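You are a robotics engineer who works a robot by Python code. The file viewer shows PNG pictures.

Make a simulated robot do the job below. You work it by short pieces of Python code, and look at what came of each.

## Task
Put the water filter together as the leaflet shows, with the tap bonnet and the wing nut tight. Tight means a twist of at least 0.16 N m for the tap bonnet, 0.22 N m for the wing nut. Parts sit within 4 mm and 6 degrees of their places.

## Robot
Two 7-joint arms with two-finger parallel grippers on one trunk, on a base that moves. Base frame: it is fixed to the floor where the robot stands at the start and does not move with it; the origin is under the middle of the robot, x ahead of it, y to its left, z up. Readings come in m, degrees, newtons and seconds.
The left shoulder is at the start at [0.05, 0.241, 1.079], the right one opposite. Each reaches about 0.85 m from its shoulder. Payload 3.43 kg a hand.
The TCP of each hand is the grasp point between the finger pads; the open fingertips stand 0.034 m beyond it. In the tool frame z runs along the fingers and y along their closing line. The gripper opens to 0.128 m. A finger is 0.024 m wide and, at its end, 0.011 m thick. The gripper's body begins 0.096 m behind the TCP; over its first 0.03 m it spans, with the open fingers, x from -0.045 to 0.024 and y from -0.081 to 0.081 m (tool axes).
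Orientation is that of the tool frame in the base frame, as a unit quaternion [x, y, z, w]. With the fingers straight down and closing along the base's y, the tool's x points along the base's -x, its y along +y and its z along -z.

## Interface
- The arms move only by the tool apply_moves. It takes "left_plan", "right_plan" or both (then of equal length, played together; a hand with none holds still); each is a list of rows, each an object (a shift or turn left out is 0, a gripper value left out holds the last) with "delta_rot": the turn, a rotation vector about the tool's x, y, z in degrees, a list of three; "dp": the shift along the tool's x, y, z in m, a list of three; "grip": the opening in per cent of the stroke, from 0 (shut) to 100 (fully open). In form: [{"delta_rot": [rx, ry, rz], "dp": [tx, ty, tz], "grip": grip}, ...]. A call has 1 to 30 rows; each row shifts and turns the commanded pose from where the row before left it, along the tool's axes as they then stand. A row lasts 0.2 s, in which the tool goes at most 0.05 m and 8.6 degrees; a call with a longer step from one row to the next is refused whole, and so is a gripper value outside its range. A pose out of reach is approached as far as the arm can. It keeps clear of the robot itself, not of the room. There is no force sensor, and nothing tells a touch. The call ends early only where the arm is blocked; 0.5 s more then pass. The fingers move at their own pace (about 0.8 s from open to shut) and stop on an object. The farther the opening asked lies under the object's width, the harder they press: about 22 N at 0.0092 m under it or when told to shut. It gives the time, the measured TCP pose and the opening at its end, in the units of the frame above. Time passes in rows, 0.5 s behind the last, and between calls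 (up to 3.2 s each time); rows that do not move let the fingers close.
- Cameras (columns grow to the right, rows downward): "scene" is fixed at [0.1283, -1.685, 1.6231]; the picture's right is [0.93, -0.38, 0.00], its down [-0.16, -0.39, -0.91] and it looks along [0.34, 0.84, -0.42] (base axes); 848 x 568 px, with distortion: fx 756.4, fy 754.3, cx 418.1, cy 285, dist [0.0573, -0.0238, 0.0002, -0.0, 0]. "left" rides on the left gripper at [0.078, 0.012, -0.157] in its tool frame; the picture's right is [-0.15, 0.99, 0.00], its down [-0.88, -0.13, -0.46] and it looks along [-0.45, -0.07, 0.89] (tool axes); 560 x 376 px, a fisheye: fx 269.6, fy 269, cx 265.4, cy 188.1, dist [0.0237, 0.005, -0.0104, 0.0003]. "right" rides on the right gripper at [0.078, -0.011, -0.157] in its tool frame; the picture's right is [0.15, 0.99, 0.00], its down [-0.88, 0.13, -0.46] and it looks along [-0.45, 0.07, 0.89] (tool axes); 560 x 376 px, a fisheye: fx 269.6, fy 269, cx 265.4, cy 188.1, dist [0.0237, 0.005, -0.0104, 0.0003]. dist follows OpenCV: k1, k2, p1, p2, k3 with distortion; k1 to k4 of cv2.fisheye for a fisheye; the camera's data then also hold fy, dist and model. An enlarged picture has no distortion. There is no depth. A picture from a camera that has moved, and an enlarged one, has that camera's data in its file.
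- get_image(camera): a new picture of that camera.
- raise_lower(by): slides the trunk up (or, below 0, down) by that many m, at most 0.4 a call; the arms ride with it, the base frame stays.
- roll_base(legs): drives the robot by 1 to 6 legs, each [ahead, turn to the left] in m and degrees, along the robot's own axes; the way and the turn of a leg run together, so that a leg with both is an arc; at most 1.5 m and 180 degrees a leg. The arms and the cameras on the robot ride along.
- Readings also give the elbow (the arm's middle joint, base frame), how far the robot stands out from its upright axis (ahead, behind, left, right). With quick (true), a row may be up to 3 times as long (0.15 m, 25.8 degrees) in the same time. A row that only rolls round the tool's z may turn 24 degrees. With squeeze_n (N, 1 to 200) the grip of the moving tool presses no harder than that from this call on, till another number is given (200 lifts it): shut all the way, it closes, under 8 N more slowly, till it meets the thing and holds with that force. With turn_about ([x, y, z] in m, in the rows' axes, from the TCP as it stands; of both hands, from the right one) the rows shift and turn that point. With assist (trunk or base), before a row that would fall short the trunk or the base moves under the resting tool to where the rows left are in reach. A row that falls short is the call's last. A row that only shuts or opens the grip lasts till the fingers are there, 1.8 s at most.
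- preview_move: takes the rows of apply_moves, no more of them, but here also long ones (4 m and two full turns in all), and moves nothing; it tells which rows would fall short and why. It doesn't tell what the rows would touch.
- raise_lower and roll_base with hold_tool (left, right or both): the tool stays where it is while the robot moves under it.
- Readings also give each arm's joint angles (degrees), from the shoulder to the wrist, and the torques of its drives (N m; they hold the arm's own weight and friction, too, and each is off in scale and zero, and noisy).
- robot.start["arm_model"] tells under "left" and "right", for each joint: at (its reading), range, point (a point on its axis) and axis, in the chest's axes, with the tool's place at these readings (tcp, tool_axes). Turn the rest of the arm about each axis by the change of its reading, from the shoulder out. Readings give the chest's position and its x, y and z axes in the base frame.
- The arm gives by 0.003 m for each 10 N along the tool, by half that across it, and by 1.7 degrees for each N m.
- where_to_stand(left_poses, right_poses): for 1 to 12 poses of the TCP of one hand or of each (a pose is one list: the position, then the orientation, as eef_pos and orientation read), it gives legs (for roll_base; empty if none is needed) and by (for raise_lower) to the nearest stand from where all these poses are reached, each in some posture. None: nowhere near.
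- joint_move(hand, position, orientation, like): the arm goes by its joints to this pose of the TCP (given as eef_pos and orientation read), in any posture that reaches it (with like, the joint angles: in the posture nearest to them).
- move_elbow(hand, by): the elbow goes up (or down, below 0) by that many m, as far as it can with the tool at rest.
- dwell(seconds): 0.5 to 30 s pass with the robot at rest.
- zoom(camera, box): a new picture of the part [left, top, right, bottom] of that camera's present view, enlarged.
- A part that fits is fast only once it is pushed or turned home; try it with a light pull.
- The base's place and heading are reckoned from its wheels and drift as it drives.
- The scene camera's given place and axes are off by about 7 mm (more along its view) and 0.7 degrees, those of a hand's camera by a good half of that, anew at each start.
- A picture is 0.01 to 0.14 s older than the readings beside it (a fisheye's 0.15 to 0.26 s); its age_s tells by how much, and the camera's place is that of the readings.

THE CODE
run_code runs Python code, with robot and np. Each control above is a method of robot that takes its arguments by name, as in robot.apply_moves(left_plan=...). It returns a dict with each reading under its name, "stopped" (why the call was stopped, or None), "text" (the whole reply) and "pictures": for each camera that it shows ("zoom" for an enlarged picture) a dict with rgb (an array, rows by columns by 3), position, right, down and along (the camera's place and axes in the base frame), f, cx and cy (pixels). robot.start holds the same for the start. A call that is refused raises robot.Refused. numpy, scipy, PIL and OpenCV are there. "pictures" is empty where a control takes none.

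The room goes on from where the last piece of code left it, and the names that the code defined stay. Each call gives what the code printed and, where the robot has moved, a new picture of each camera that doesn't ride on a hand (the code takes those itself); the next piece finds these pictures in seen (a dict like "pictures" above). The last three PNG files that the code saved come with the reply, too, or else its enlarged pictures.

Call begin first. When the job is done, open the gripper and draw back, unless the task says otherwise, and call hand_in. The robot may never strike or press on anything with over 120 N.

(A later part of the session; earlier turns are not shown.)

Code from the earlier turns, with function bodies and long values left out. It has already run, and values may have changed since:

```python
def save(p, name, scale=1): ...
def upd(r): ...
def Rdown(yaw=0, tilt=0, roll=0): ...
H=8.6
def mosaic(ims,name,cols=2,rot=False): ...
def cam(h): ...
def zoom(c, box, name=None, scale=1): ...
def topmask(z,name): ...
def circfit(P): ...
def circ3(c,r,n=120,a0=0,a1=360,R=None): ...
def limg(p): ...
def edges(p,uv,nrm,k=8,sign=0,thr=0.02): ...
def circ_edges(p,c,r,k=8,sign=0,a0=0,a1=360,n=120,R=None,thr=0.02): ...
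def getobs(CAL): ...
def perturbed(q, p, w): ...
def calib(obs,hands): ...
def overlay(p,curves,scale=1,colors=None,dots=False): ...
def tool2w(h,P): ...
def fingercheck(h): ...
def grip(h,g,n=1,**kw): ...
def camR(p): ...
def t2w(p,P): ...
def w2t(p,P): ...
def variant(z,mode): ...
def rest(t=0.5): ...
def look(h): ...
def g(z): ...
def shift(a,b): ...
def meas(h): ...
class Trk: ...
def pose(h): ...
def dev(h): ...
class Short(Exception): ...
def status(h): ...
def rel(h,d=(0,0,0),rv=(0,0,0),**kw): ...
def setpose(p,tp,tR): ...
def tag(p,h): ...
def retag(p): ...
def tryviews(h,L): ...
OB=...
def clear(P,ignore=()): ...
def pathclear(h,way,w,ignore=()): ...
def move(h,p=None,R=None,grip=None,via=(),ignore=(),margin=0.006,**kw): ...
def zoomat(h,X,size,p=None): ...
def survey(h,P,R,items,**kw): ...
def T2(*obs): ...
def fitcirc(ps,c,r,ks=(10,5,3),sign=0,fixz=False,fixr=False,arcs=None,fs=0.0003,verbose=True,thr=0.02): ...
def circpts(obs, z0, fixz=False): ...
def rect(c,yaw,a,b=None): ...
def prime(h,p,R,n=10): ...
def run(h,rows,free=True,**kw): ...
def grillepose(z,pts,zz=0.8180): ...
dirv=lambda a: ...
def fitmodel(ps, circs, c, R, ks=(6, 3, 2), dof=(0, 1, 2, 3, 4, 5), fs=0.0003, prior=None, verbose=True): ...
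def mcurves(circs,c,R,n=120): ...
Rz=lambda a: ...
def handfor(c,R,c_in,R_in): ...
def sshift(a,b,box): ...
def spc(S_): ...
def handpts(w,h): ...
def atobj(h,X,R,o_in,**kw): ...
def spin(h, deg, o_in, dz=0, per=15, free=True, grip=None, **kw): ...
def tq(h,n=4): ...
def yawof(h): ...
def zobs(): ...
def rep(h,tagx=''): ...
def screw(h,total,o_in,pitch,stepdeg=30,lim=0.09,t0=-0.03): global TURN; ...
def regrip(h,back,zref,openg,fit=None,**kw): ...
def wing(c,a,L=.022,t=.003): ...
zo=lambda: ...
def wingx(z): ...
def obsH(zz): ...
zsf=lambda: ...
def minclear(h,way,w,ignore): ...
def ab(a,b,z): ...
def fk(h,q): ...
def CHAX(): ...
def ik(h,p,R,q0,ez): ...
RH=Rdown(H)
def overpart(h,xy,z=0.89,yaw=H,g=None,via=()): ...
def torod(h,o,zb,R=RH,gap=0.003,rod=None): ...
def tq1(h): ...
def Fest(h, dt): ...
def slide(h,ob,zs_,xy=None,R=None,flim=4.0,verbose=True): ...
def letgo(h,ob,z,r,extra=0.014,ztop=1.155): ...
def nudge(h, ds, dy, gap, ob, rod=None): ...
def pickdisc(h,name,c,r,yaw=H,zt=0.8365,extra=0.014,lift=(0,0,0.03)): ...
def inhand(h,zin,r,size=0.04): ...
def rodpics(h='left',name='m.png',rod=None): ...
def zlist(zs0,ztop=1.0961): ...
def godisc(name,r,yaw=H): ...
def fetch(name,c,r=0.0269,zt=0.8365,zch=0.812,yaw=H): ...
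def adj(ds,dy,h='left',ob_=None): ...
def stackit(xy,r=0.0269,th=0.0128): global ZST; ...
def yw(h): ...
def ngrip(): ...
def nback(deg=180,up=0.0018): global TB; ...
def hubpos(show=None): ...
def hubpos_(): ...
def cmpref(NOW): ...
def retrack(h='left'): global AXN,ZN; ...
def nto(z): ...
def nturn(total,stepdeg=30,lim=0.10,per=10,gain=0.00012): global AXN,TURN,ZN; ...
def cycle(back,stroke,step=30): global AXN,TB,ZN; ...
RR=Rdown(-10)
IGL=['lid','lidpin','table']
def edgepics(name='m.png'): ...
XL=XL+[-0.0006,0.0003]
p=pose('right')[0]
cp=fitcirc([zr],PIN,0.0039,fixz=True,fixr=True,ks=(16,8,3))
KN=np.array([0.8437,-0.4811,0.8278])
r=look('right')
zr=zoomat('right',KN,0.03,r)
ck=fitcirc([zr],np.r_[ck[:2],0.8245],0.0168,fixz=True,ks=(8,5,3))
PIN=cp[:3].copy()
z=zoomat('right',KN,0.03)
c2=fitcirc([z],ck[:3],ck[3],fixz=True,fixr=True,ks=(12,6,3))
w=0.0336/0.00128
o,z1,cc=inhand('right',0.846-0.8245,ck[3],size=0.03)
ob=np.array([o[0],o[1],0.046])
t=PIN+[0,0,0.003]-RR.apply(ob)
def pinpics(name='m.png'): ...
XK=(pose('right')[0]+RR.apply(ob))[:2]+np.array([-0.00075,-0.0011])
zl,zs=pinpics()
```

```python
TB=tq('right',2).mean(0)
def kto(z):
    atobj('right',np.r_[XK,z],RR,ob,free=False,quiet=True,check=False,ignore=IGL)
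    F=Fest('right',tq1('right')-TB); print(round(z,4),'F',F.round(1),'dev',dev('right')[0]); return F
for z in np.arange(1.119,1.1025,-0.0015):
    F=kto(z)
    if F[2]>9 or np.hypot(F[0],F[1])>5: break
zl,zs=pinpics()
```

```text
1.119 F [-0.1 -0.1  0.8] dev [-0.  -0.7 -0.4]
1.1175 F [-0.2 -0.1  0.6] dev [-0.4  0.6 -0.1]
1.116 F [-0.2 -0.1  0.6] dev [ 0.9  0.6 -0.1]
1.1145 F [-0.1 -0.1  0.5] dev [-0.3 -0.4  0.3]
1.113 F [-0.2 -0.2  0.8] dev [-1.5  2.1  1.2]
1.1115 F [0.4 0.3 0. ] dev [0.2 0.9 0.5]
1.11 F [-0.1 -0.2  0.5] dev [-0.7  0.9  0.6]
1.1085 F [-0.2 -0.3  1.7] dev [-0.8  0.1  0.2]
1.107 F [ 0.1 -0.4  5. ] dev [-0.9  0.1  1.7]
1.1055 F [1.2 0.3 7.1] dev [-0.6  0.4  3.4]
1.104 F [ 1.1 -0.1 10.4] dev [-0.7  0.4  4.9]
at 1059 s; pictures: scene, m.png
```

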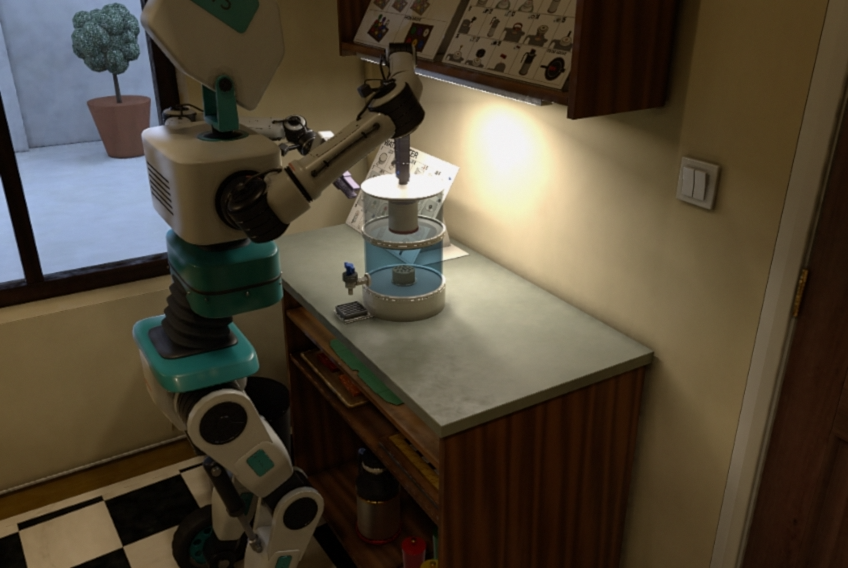

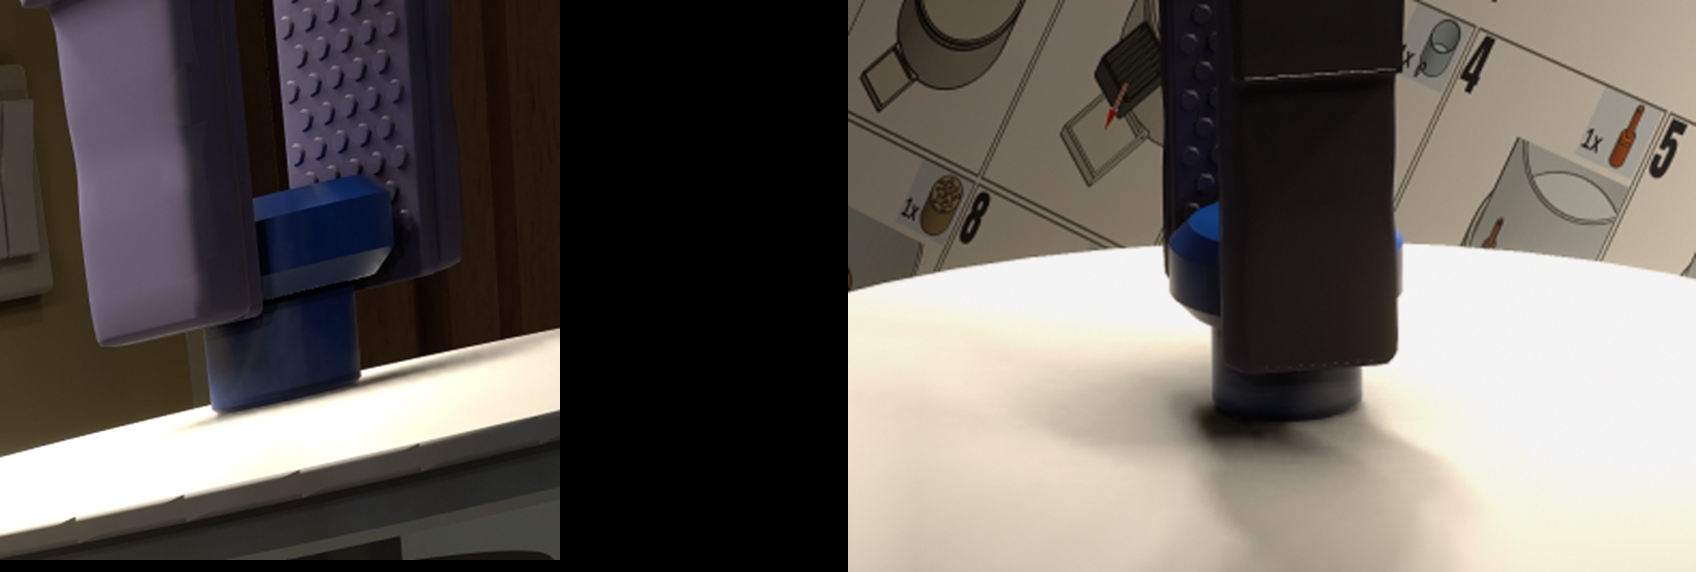

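```python
for z in (1.107,1.1095,1.112): kto(z)
zl2,zs2=pinpics()
print('lid edge shift',sshift(zl,zl2,(430,0,540,120)),sshift(zs,zs2,(560,225,840,300)))
```

```text
1.107 F [0.8 0.1 3.3] dev [-0.6  0.4  1.9]
1.1095 F [ 0.5  0.3 -0.1] dev [-0.6  0.5 -0.6]
1.112 F [ 0.1  0.2 -2.5] dev [-0.   0.4 -0.4]
lid edge shift (array([-22.1,  14.3], dtype=float32), 0.97) (array([  7.2, -14.9], dtype=float32), 0.99)
at 1061 s; pictures: scene, m.png
```

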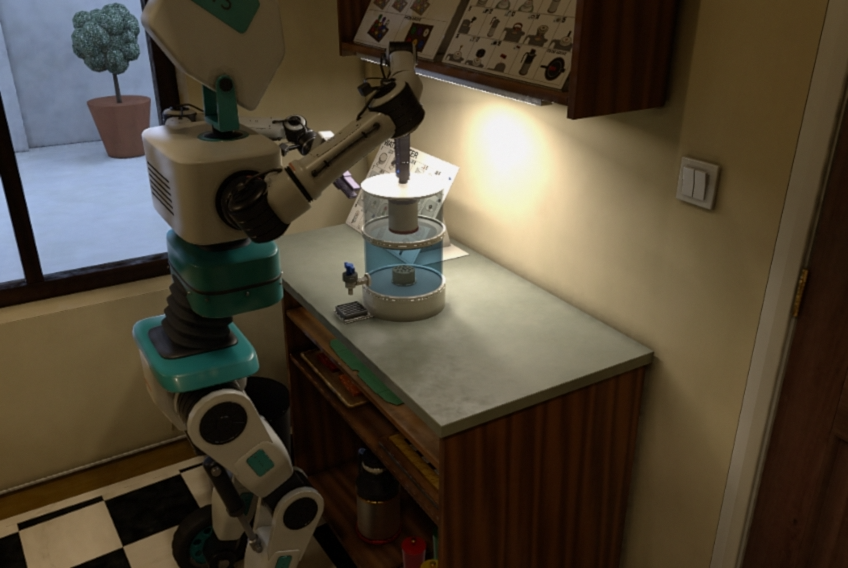

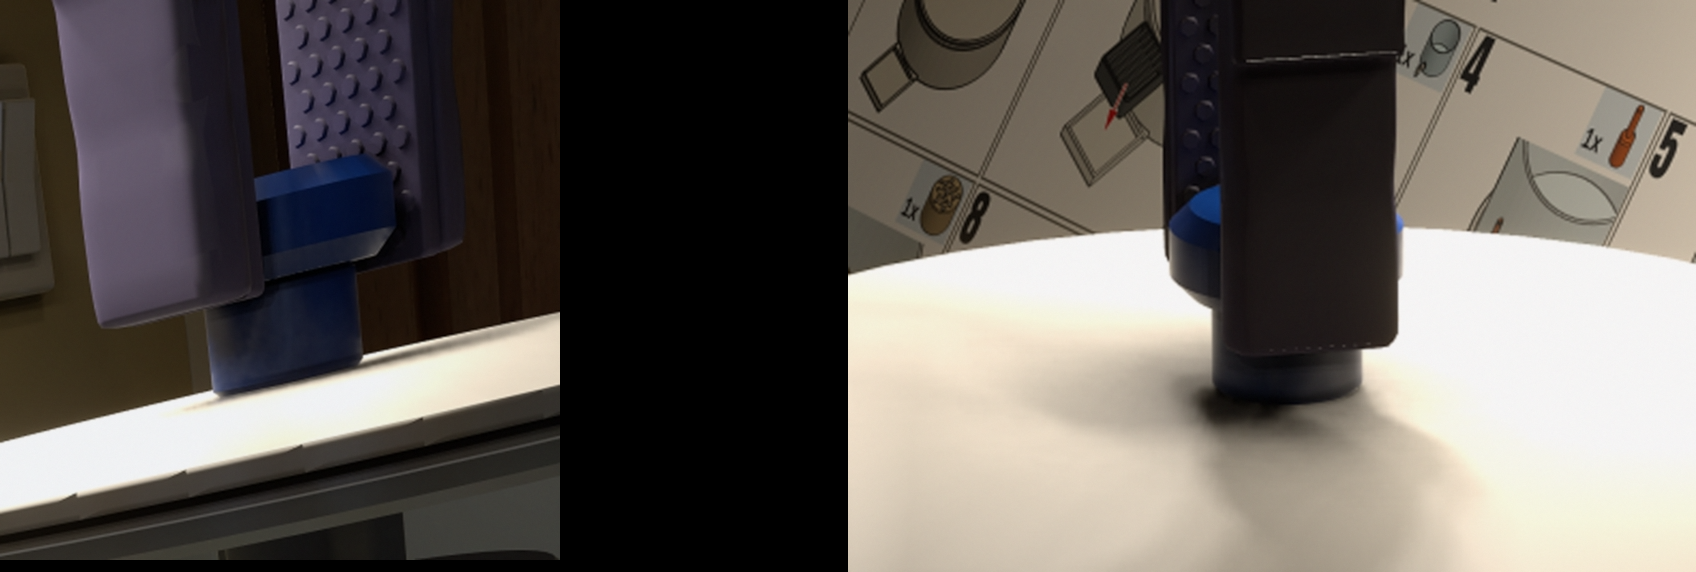

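```python
for z in (1.109,1.1065,1.105,1.1082): kto(z)
robot.apply_moves(right_plan=[{'grip':float(x)} for x in (20,24,28,32)]); grip('right',42)
OB['knob']=[XK[0],XK[1],0.017,1.108,1.137,0]; OB.pop('lidpin')
p=pose('right')[0]
move('right',p+[0,0,0.008],RR,ignore=['knob','lid'],free=False,quiet=True)
move('right',np.r_[p[:2],1.187],RR,ignore=['knob'],quiet=True,margin=0.004)
zl,zs=pinpics('m2.png'); a,b,zs=edgepics()
```

```text
1.109 F [-0.2  0.1 -1.3] dev [ 0.4 -0.   0.1]
1.1065 F [ 0.1 -0.4  4.2] dev [ 0.3 -0.   2.6]
1.105 F [ 0.1 -0.5  6.2] dev [ 0.3 -0.   4.1]
1.1082 F [0.3 0.2 1. ] dev [ 0.4 -0.   0.9]
at 1067 s; pictures: scene, m2.png, m.png, s2.png
```

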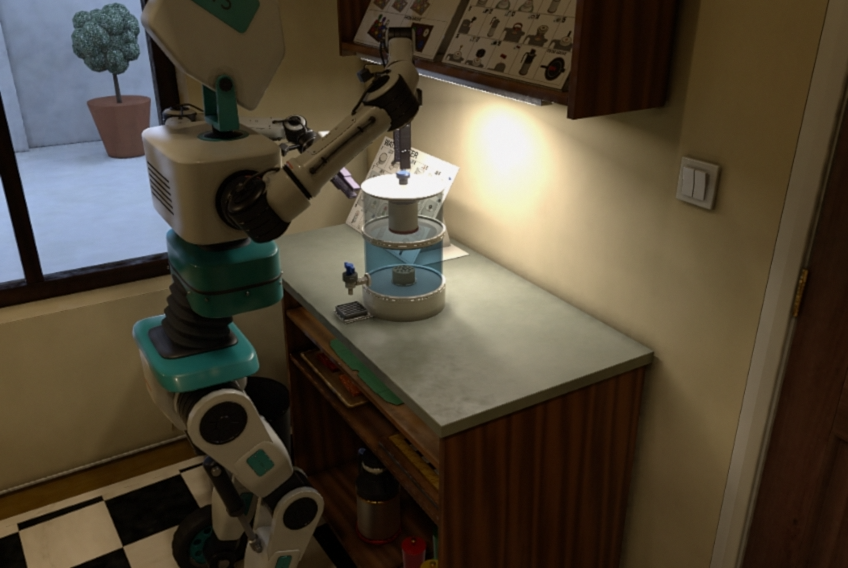

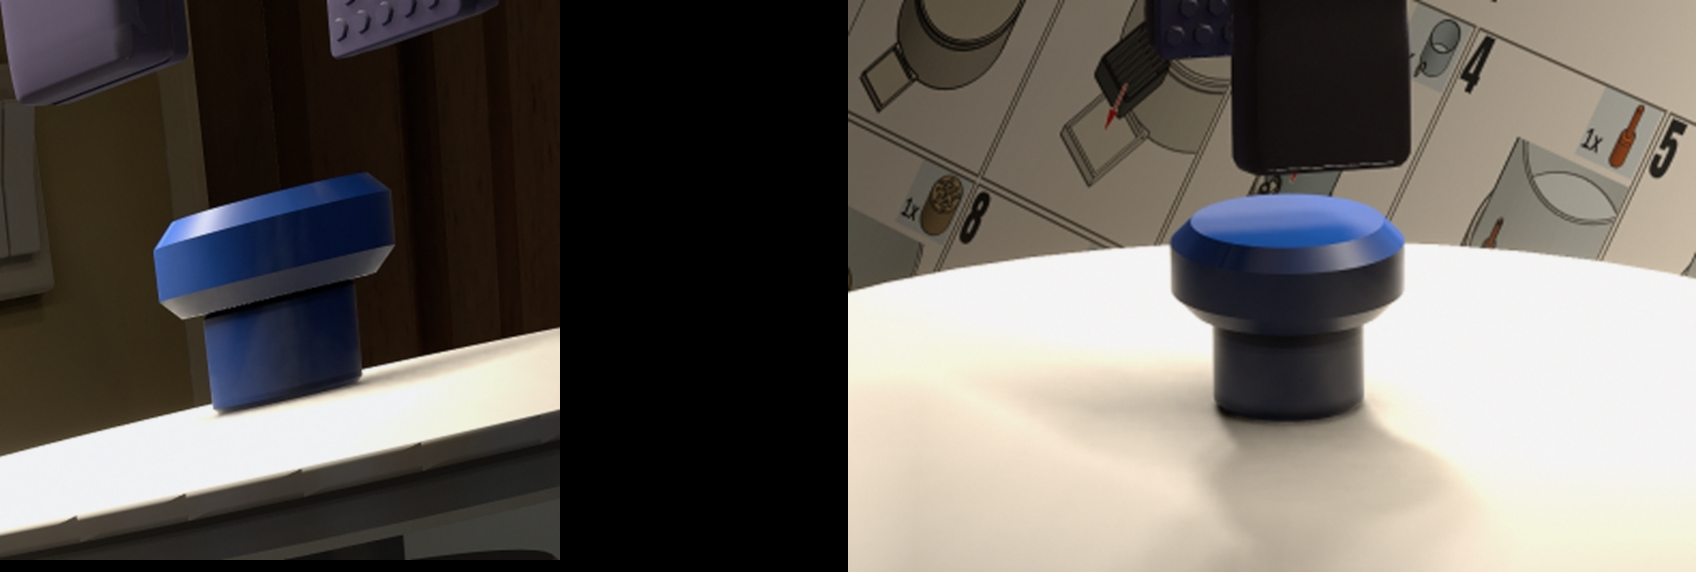

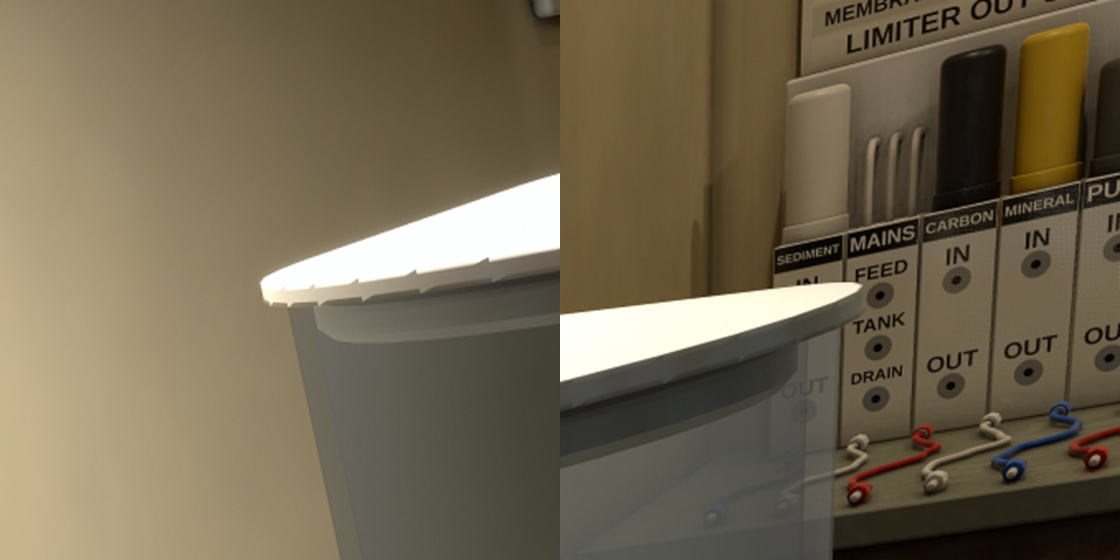

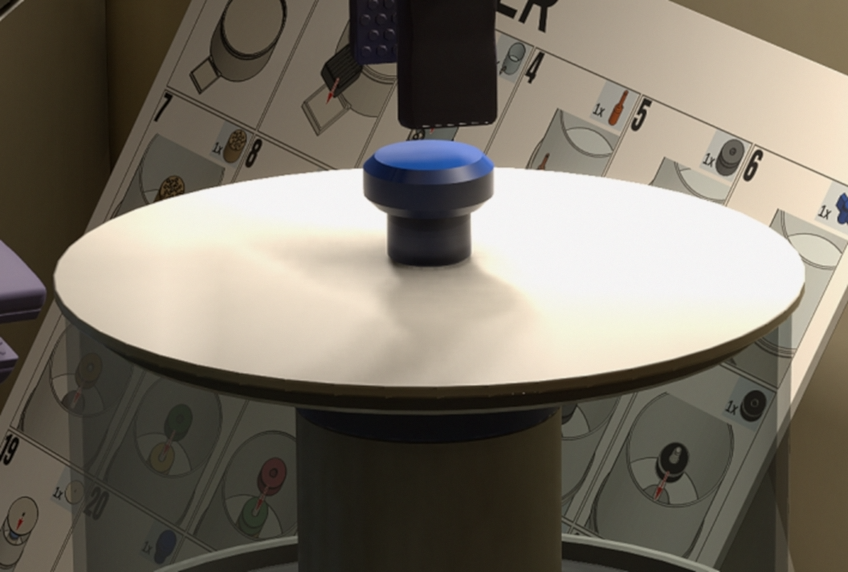

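```python
RP2=np.array([0.58,-0.72,0.88])
move('right',RP2,Rdown(-45),via=[(np.array([0.725,-0.30,1.18]),RR),(np.array([0.70,-0.52,1.02]),Rdown(-30))],ignore=['table'],grip=100,margin=0.003)
s=look('scene'); zs=zoomat('scene',[0.70,-0.10,0.965],0.20,s); save(zs,'s1.png')
cmpref(zoom('scene',[325,190,475,290]))
l=cam('left'); zl=zoomat('left',[0.72,-0.10,0.96],0.20,l)
move('left',[0.68,0.19,1.0],RH,via=[(np.array([0.66,0.17,1.04]),Rdown(25,0,-30))],grip=100)
move('left',[0.62,0.07,1.0],Rdown(H,0,-12),grip=100) if False else None
l=look('left'); za=zoomat('left',[0.61,-0.115,0.86],0.085,l); zb=zoomat('left',[0.858,0.19,0.835],0.06,l)
mosaic([np.rot90(np.asarray(zl['rgb']),-1),za,np.asarray(zb['rgb'])[::-1,::-1],l],'m.png',3)
```

```text
right cmd [ 0.58 -0.72  0.88] z [-0.  0. -1.] yaw -45.00 dev [0.4 1.6 0.4] [0.3  0.12 0.43] w 0.128 q [116.1, 119.5, -114.6, 102.6, -102.4, 91.4, -141.0] elb [0.2848, -0.6733, 1.1125] cz 1.1807
tap (array([-2.3, -0.8], dtype=float32), 1.0)
stone (array([-1.5, -0.3], dtype=float32), 0.82)
collarL (array([-1.7, -0.7], dtype=float32), 0.89)
collarR (array([-1.5, -0. ], dtype=float32), 0.98)
red (array([-2.4, -0.5], dtype=float32), 0.97)
baseR (array([  1.5, -25. ]), 0.41)
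leaflet (array([-0., -0.], dtype=float32), 1.0)
left cmd [0.6801 0.19   1.    ] z [-0.  0. -1.] yaw 8.60 dev [1.1 0.2 0.3] [-0.02  0.22  0.23] w 0.1281 q [103.3, 54.6, -97.2, 103.5, -81.6, 91.9, -131.3] elb [0.4377, 0.3663, 1.2254] cz 1.1824
at 1074 s; pictures: scene, s1.png, m.png
```

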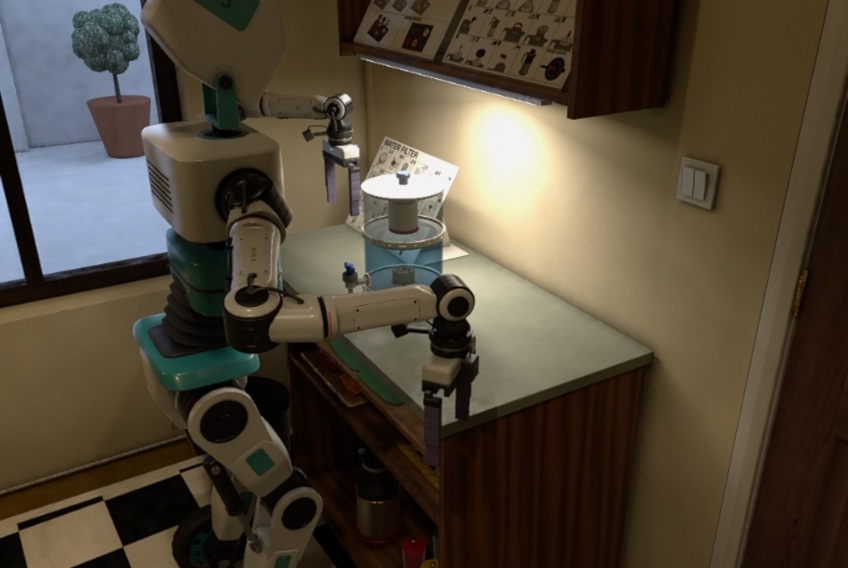

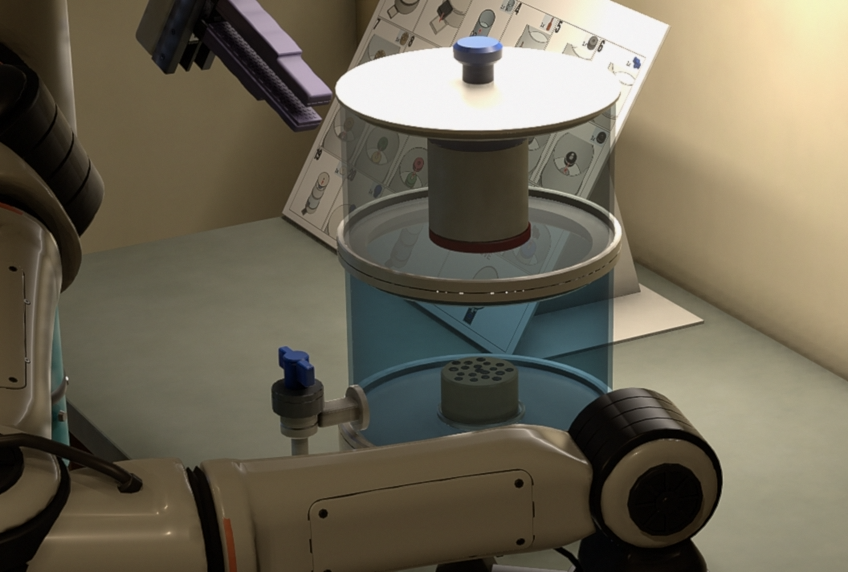

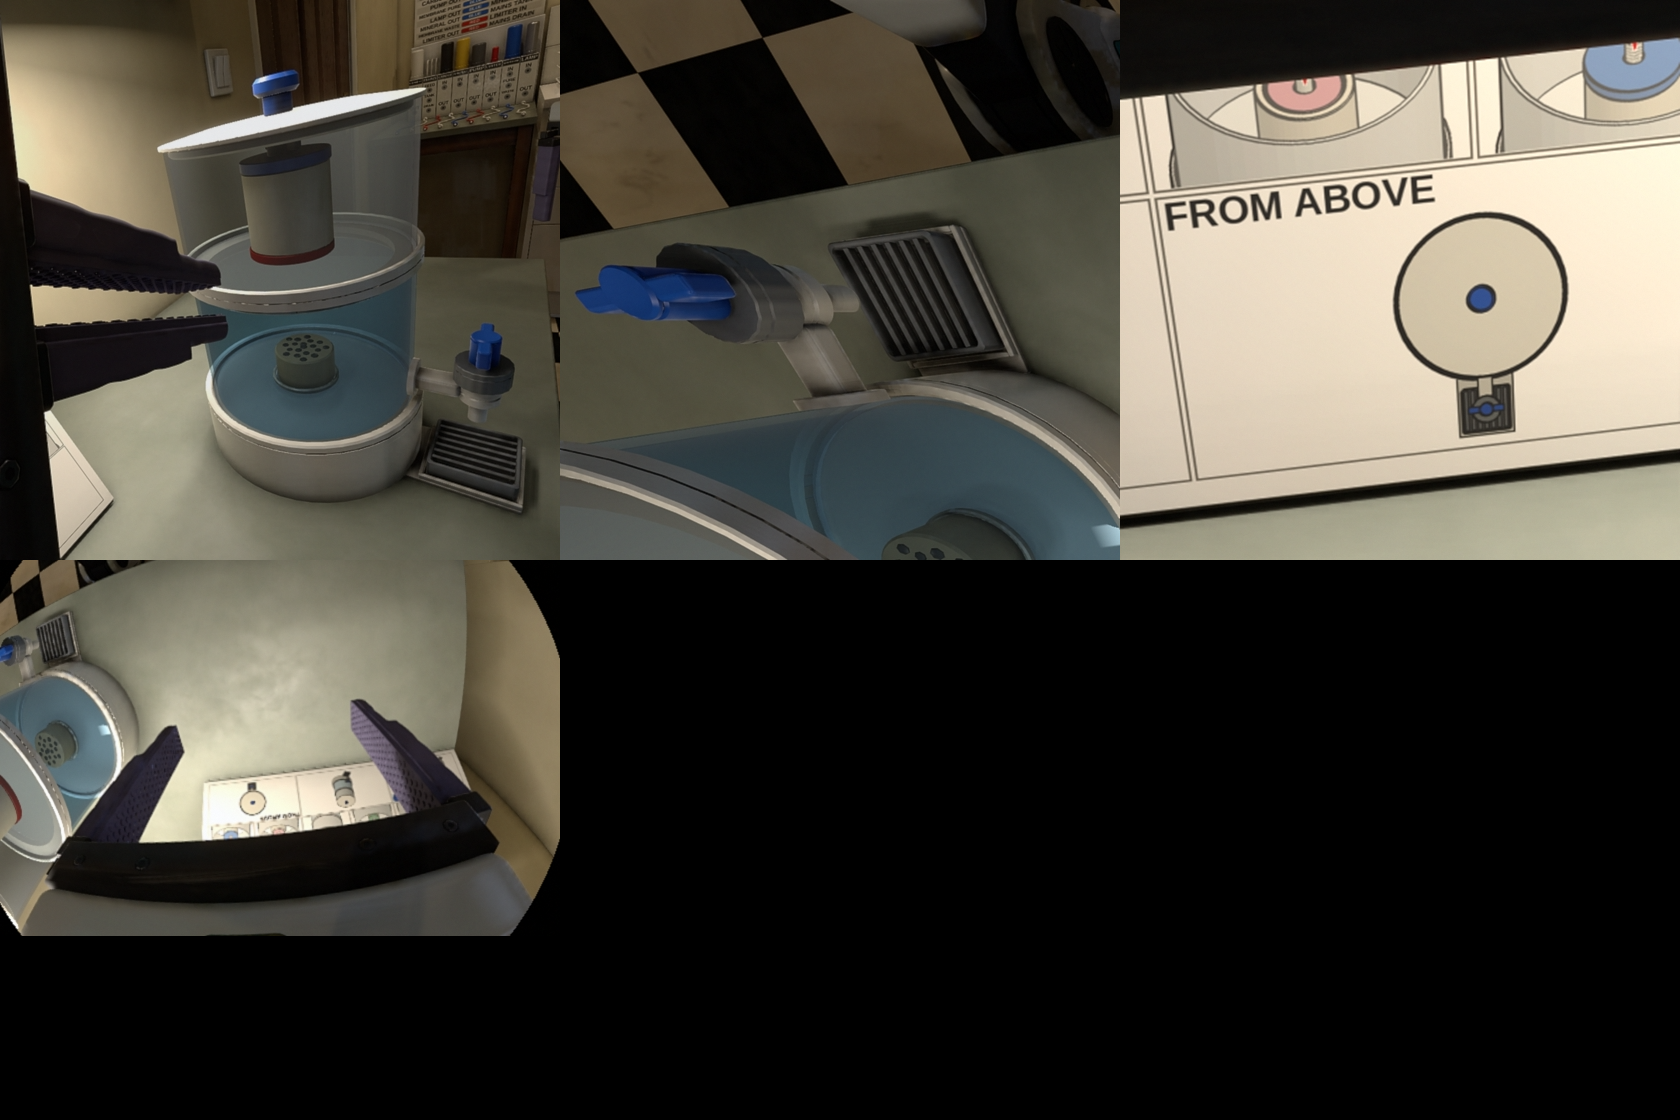

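```python
move('right',[0.52,-0.78,0.78],Rdown(-50),ignore=['table'],via=[(np.array([0.54,-0.78,0.87]),Rdown(-50))])
move('left',[0.62,0.26,1.02],Rdown(20))
rest(3.0)
s=cam('scene'); zs=zoomat('scene',[0.70,-0.10,0.96],0.20,s); save(zs,'s1.png')
cmpref(zoom('scene',[325,190,475,290]))
save(zoomat('scene',[0.61,-0.115,0.86],0.075,s),'s2.png')
```

```text
right cmd [ 0.52 -0.78  0.78] z [-0.  0. -1.] yaw -50.00 dev [ 1.3  1.1 -0.3] [-0.16  0.2   0.05] w 0.128 q [117.3, 125.9, -126.6, 89.4, -106.1, 76.4, -150.8] elb [0.2565, -0.6544, 1.0899] cz 1.1785
left cmd [0.62   0.26   1.0199] z [ 0. -0. -1.] yaw 20.00 dev [ 0.2  0.6 -0.6] [-0.21 -0.03  0.04] w 0.1281 q [109.0, 71.0, -98.0, 111.2, -80.6, 97.0, -128.4] elb [0.3571, 0.3983, 1.2166] cz 1.1778
tap (array([-2.3, -0.7], dtype=float32), 1.0)
stone (array([-1.3,  0.2], dtype=float32), 0.92)
collarL (array([-1.7, -0.7], dtype=float32), 0.89)
collarR (array([-1.5, -0. ], dtype=float32), 0.98)
red (array([-2.4, -0.5], dtype=float32), 0.98)
baseR (array([-0.8, -0.5], dtype=float32), 1.0)
leaflet (array([-0., -0.], dtype=float32), 1.0)
at 1080 s; pictures: scene, s1.png, s2.png
```

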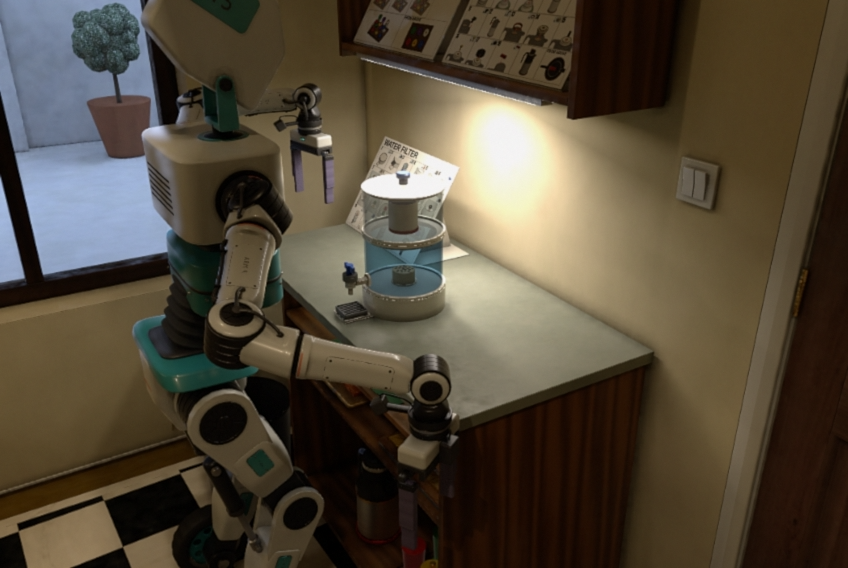

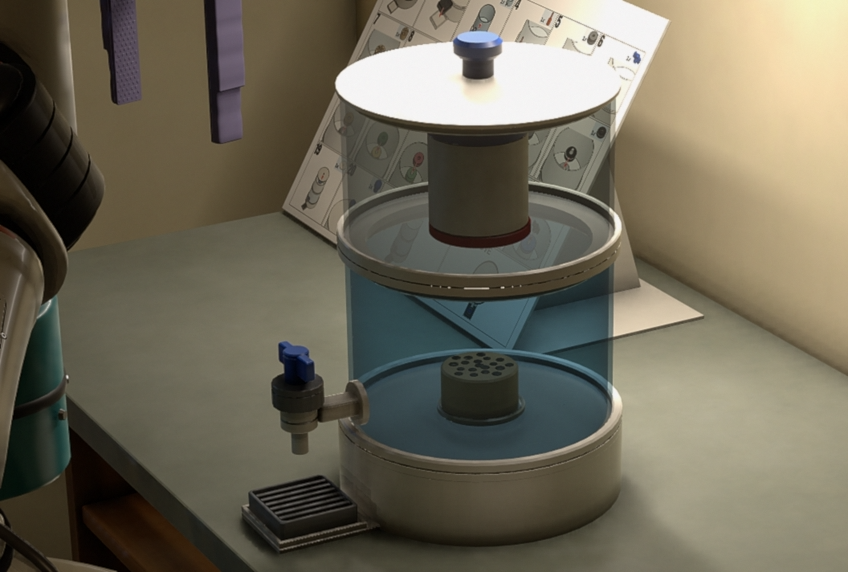

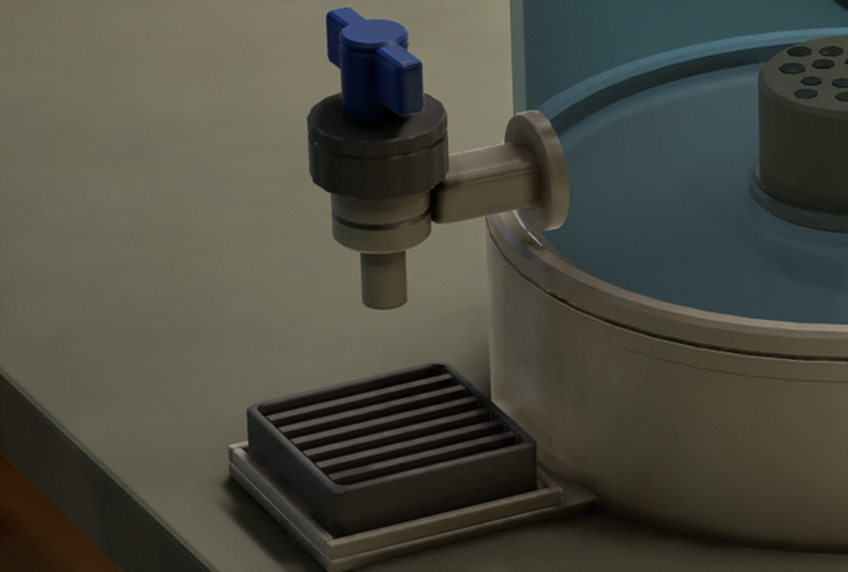

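Request:
hand_in()

```text
Handed in.
```

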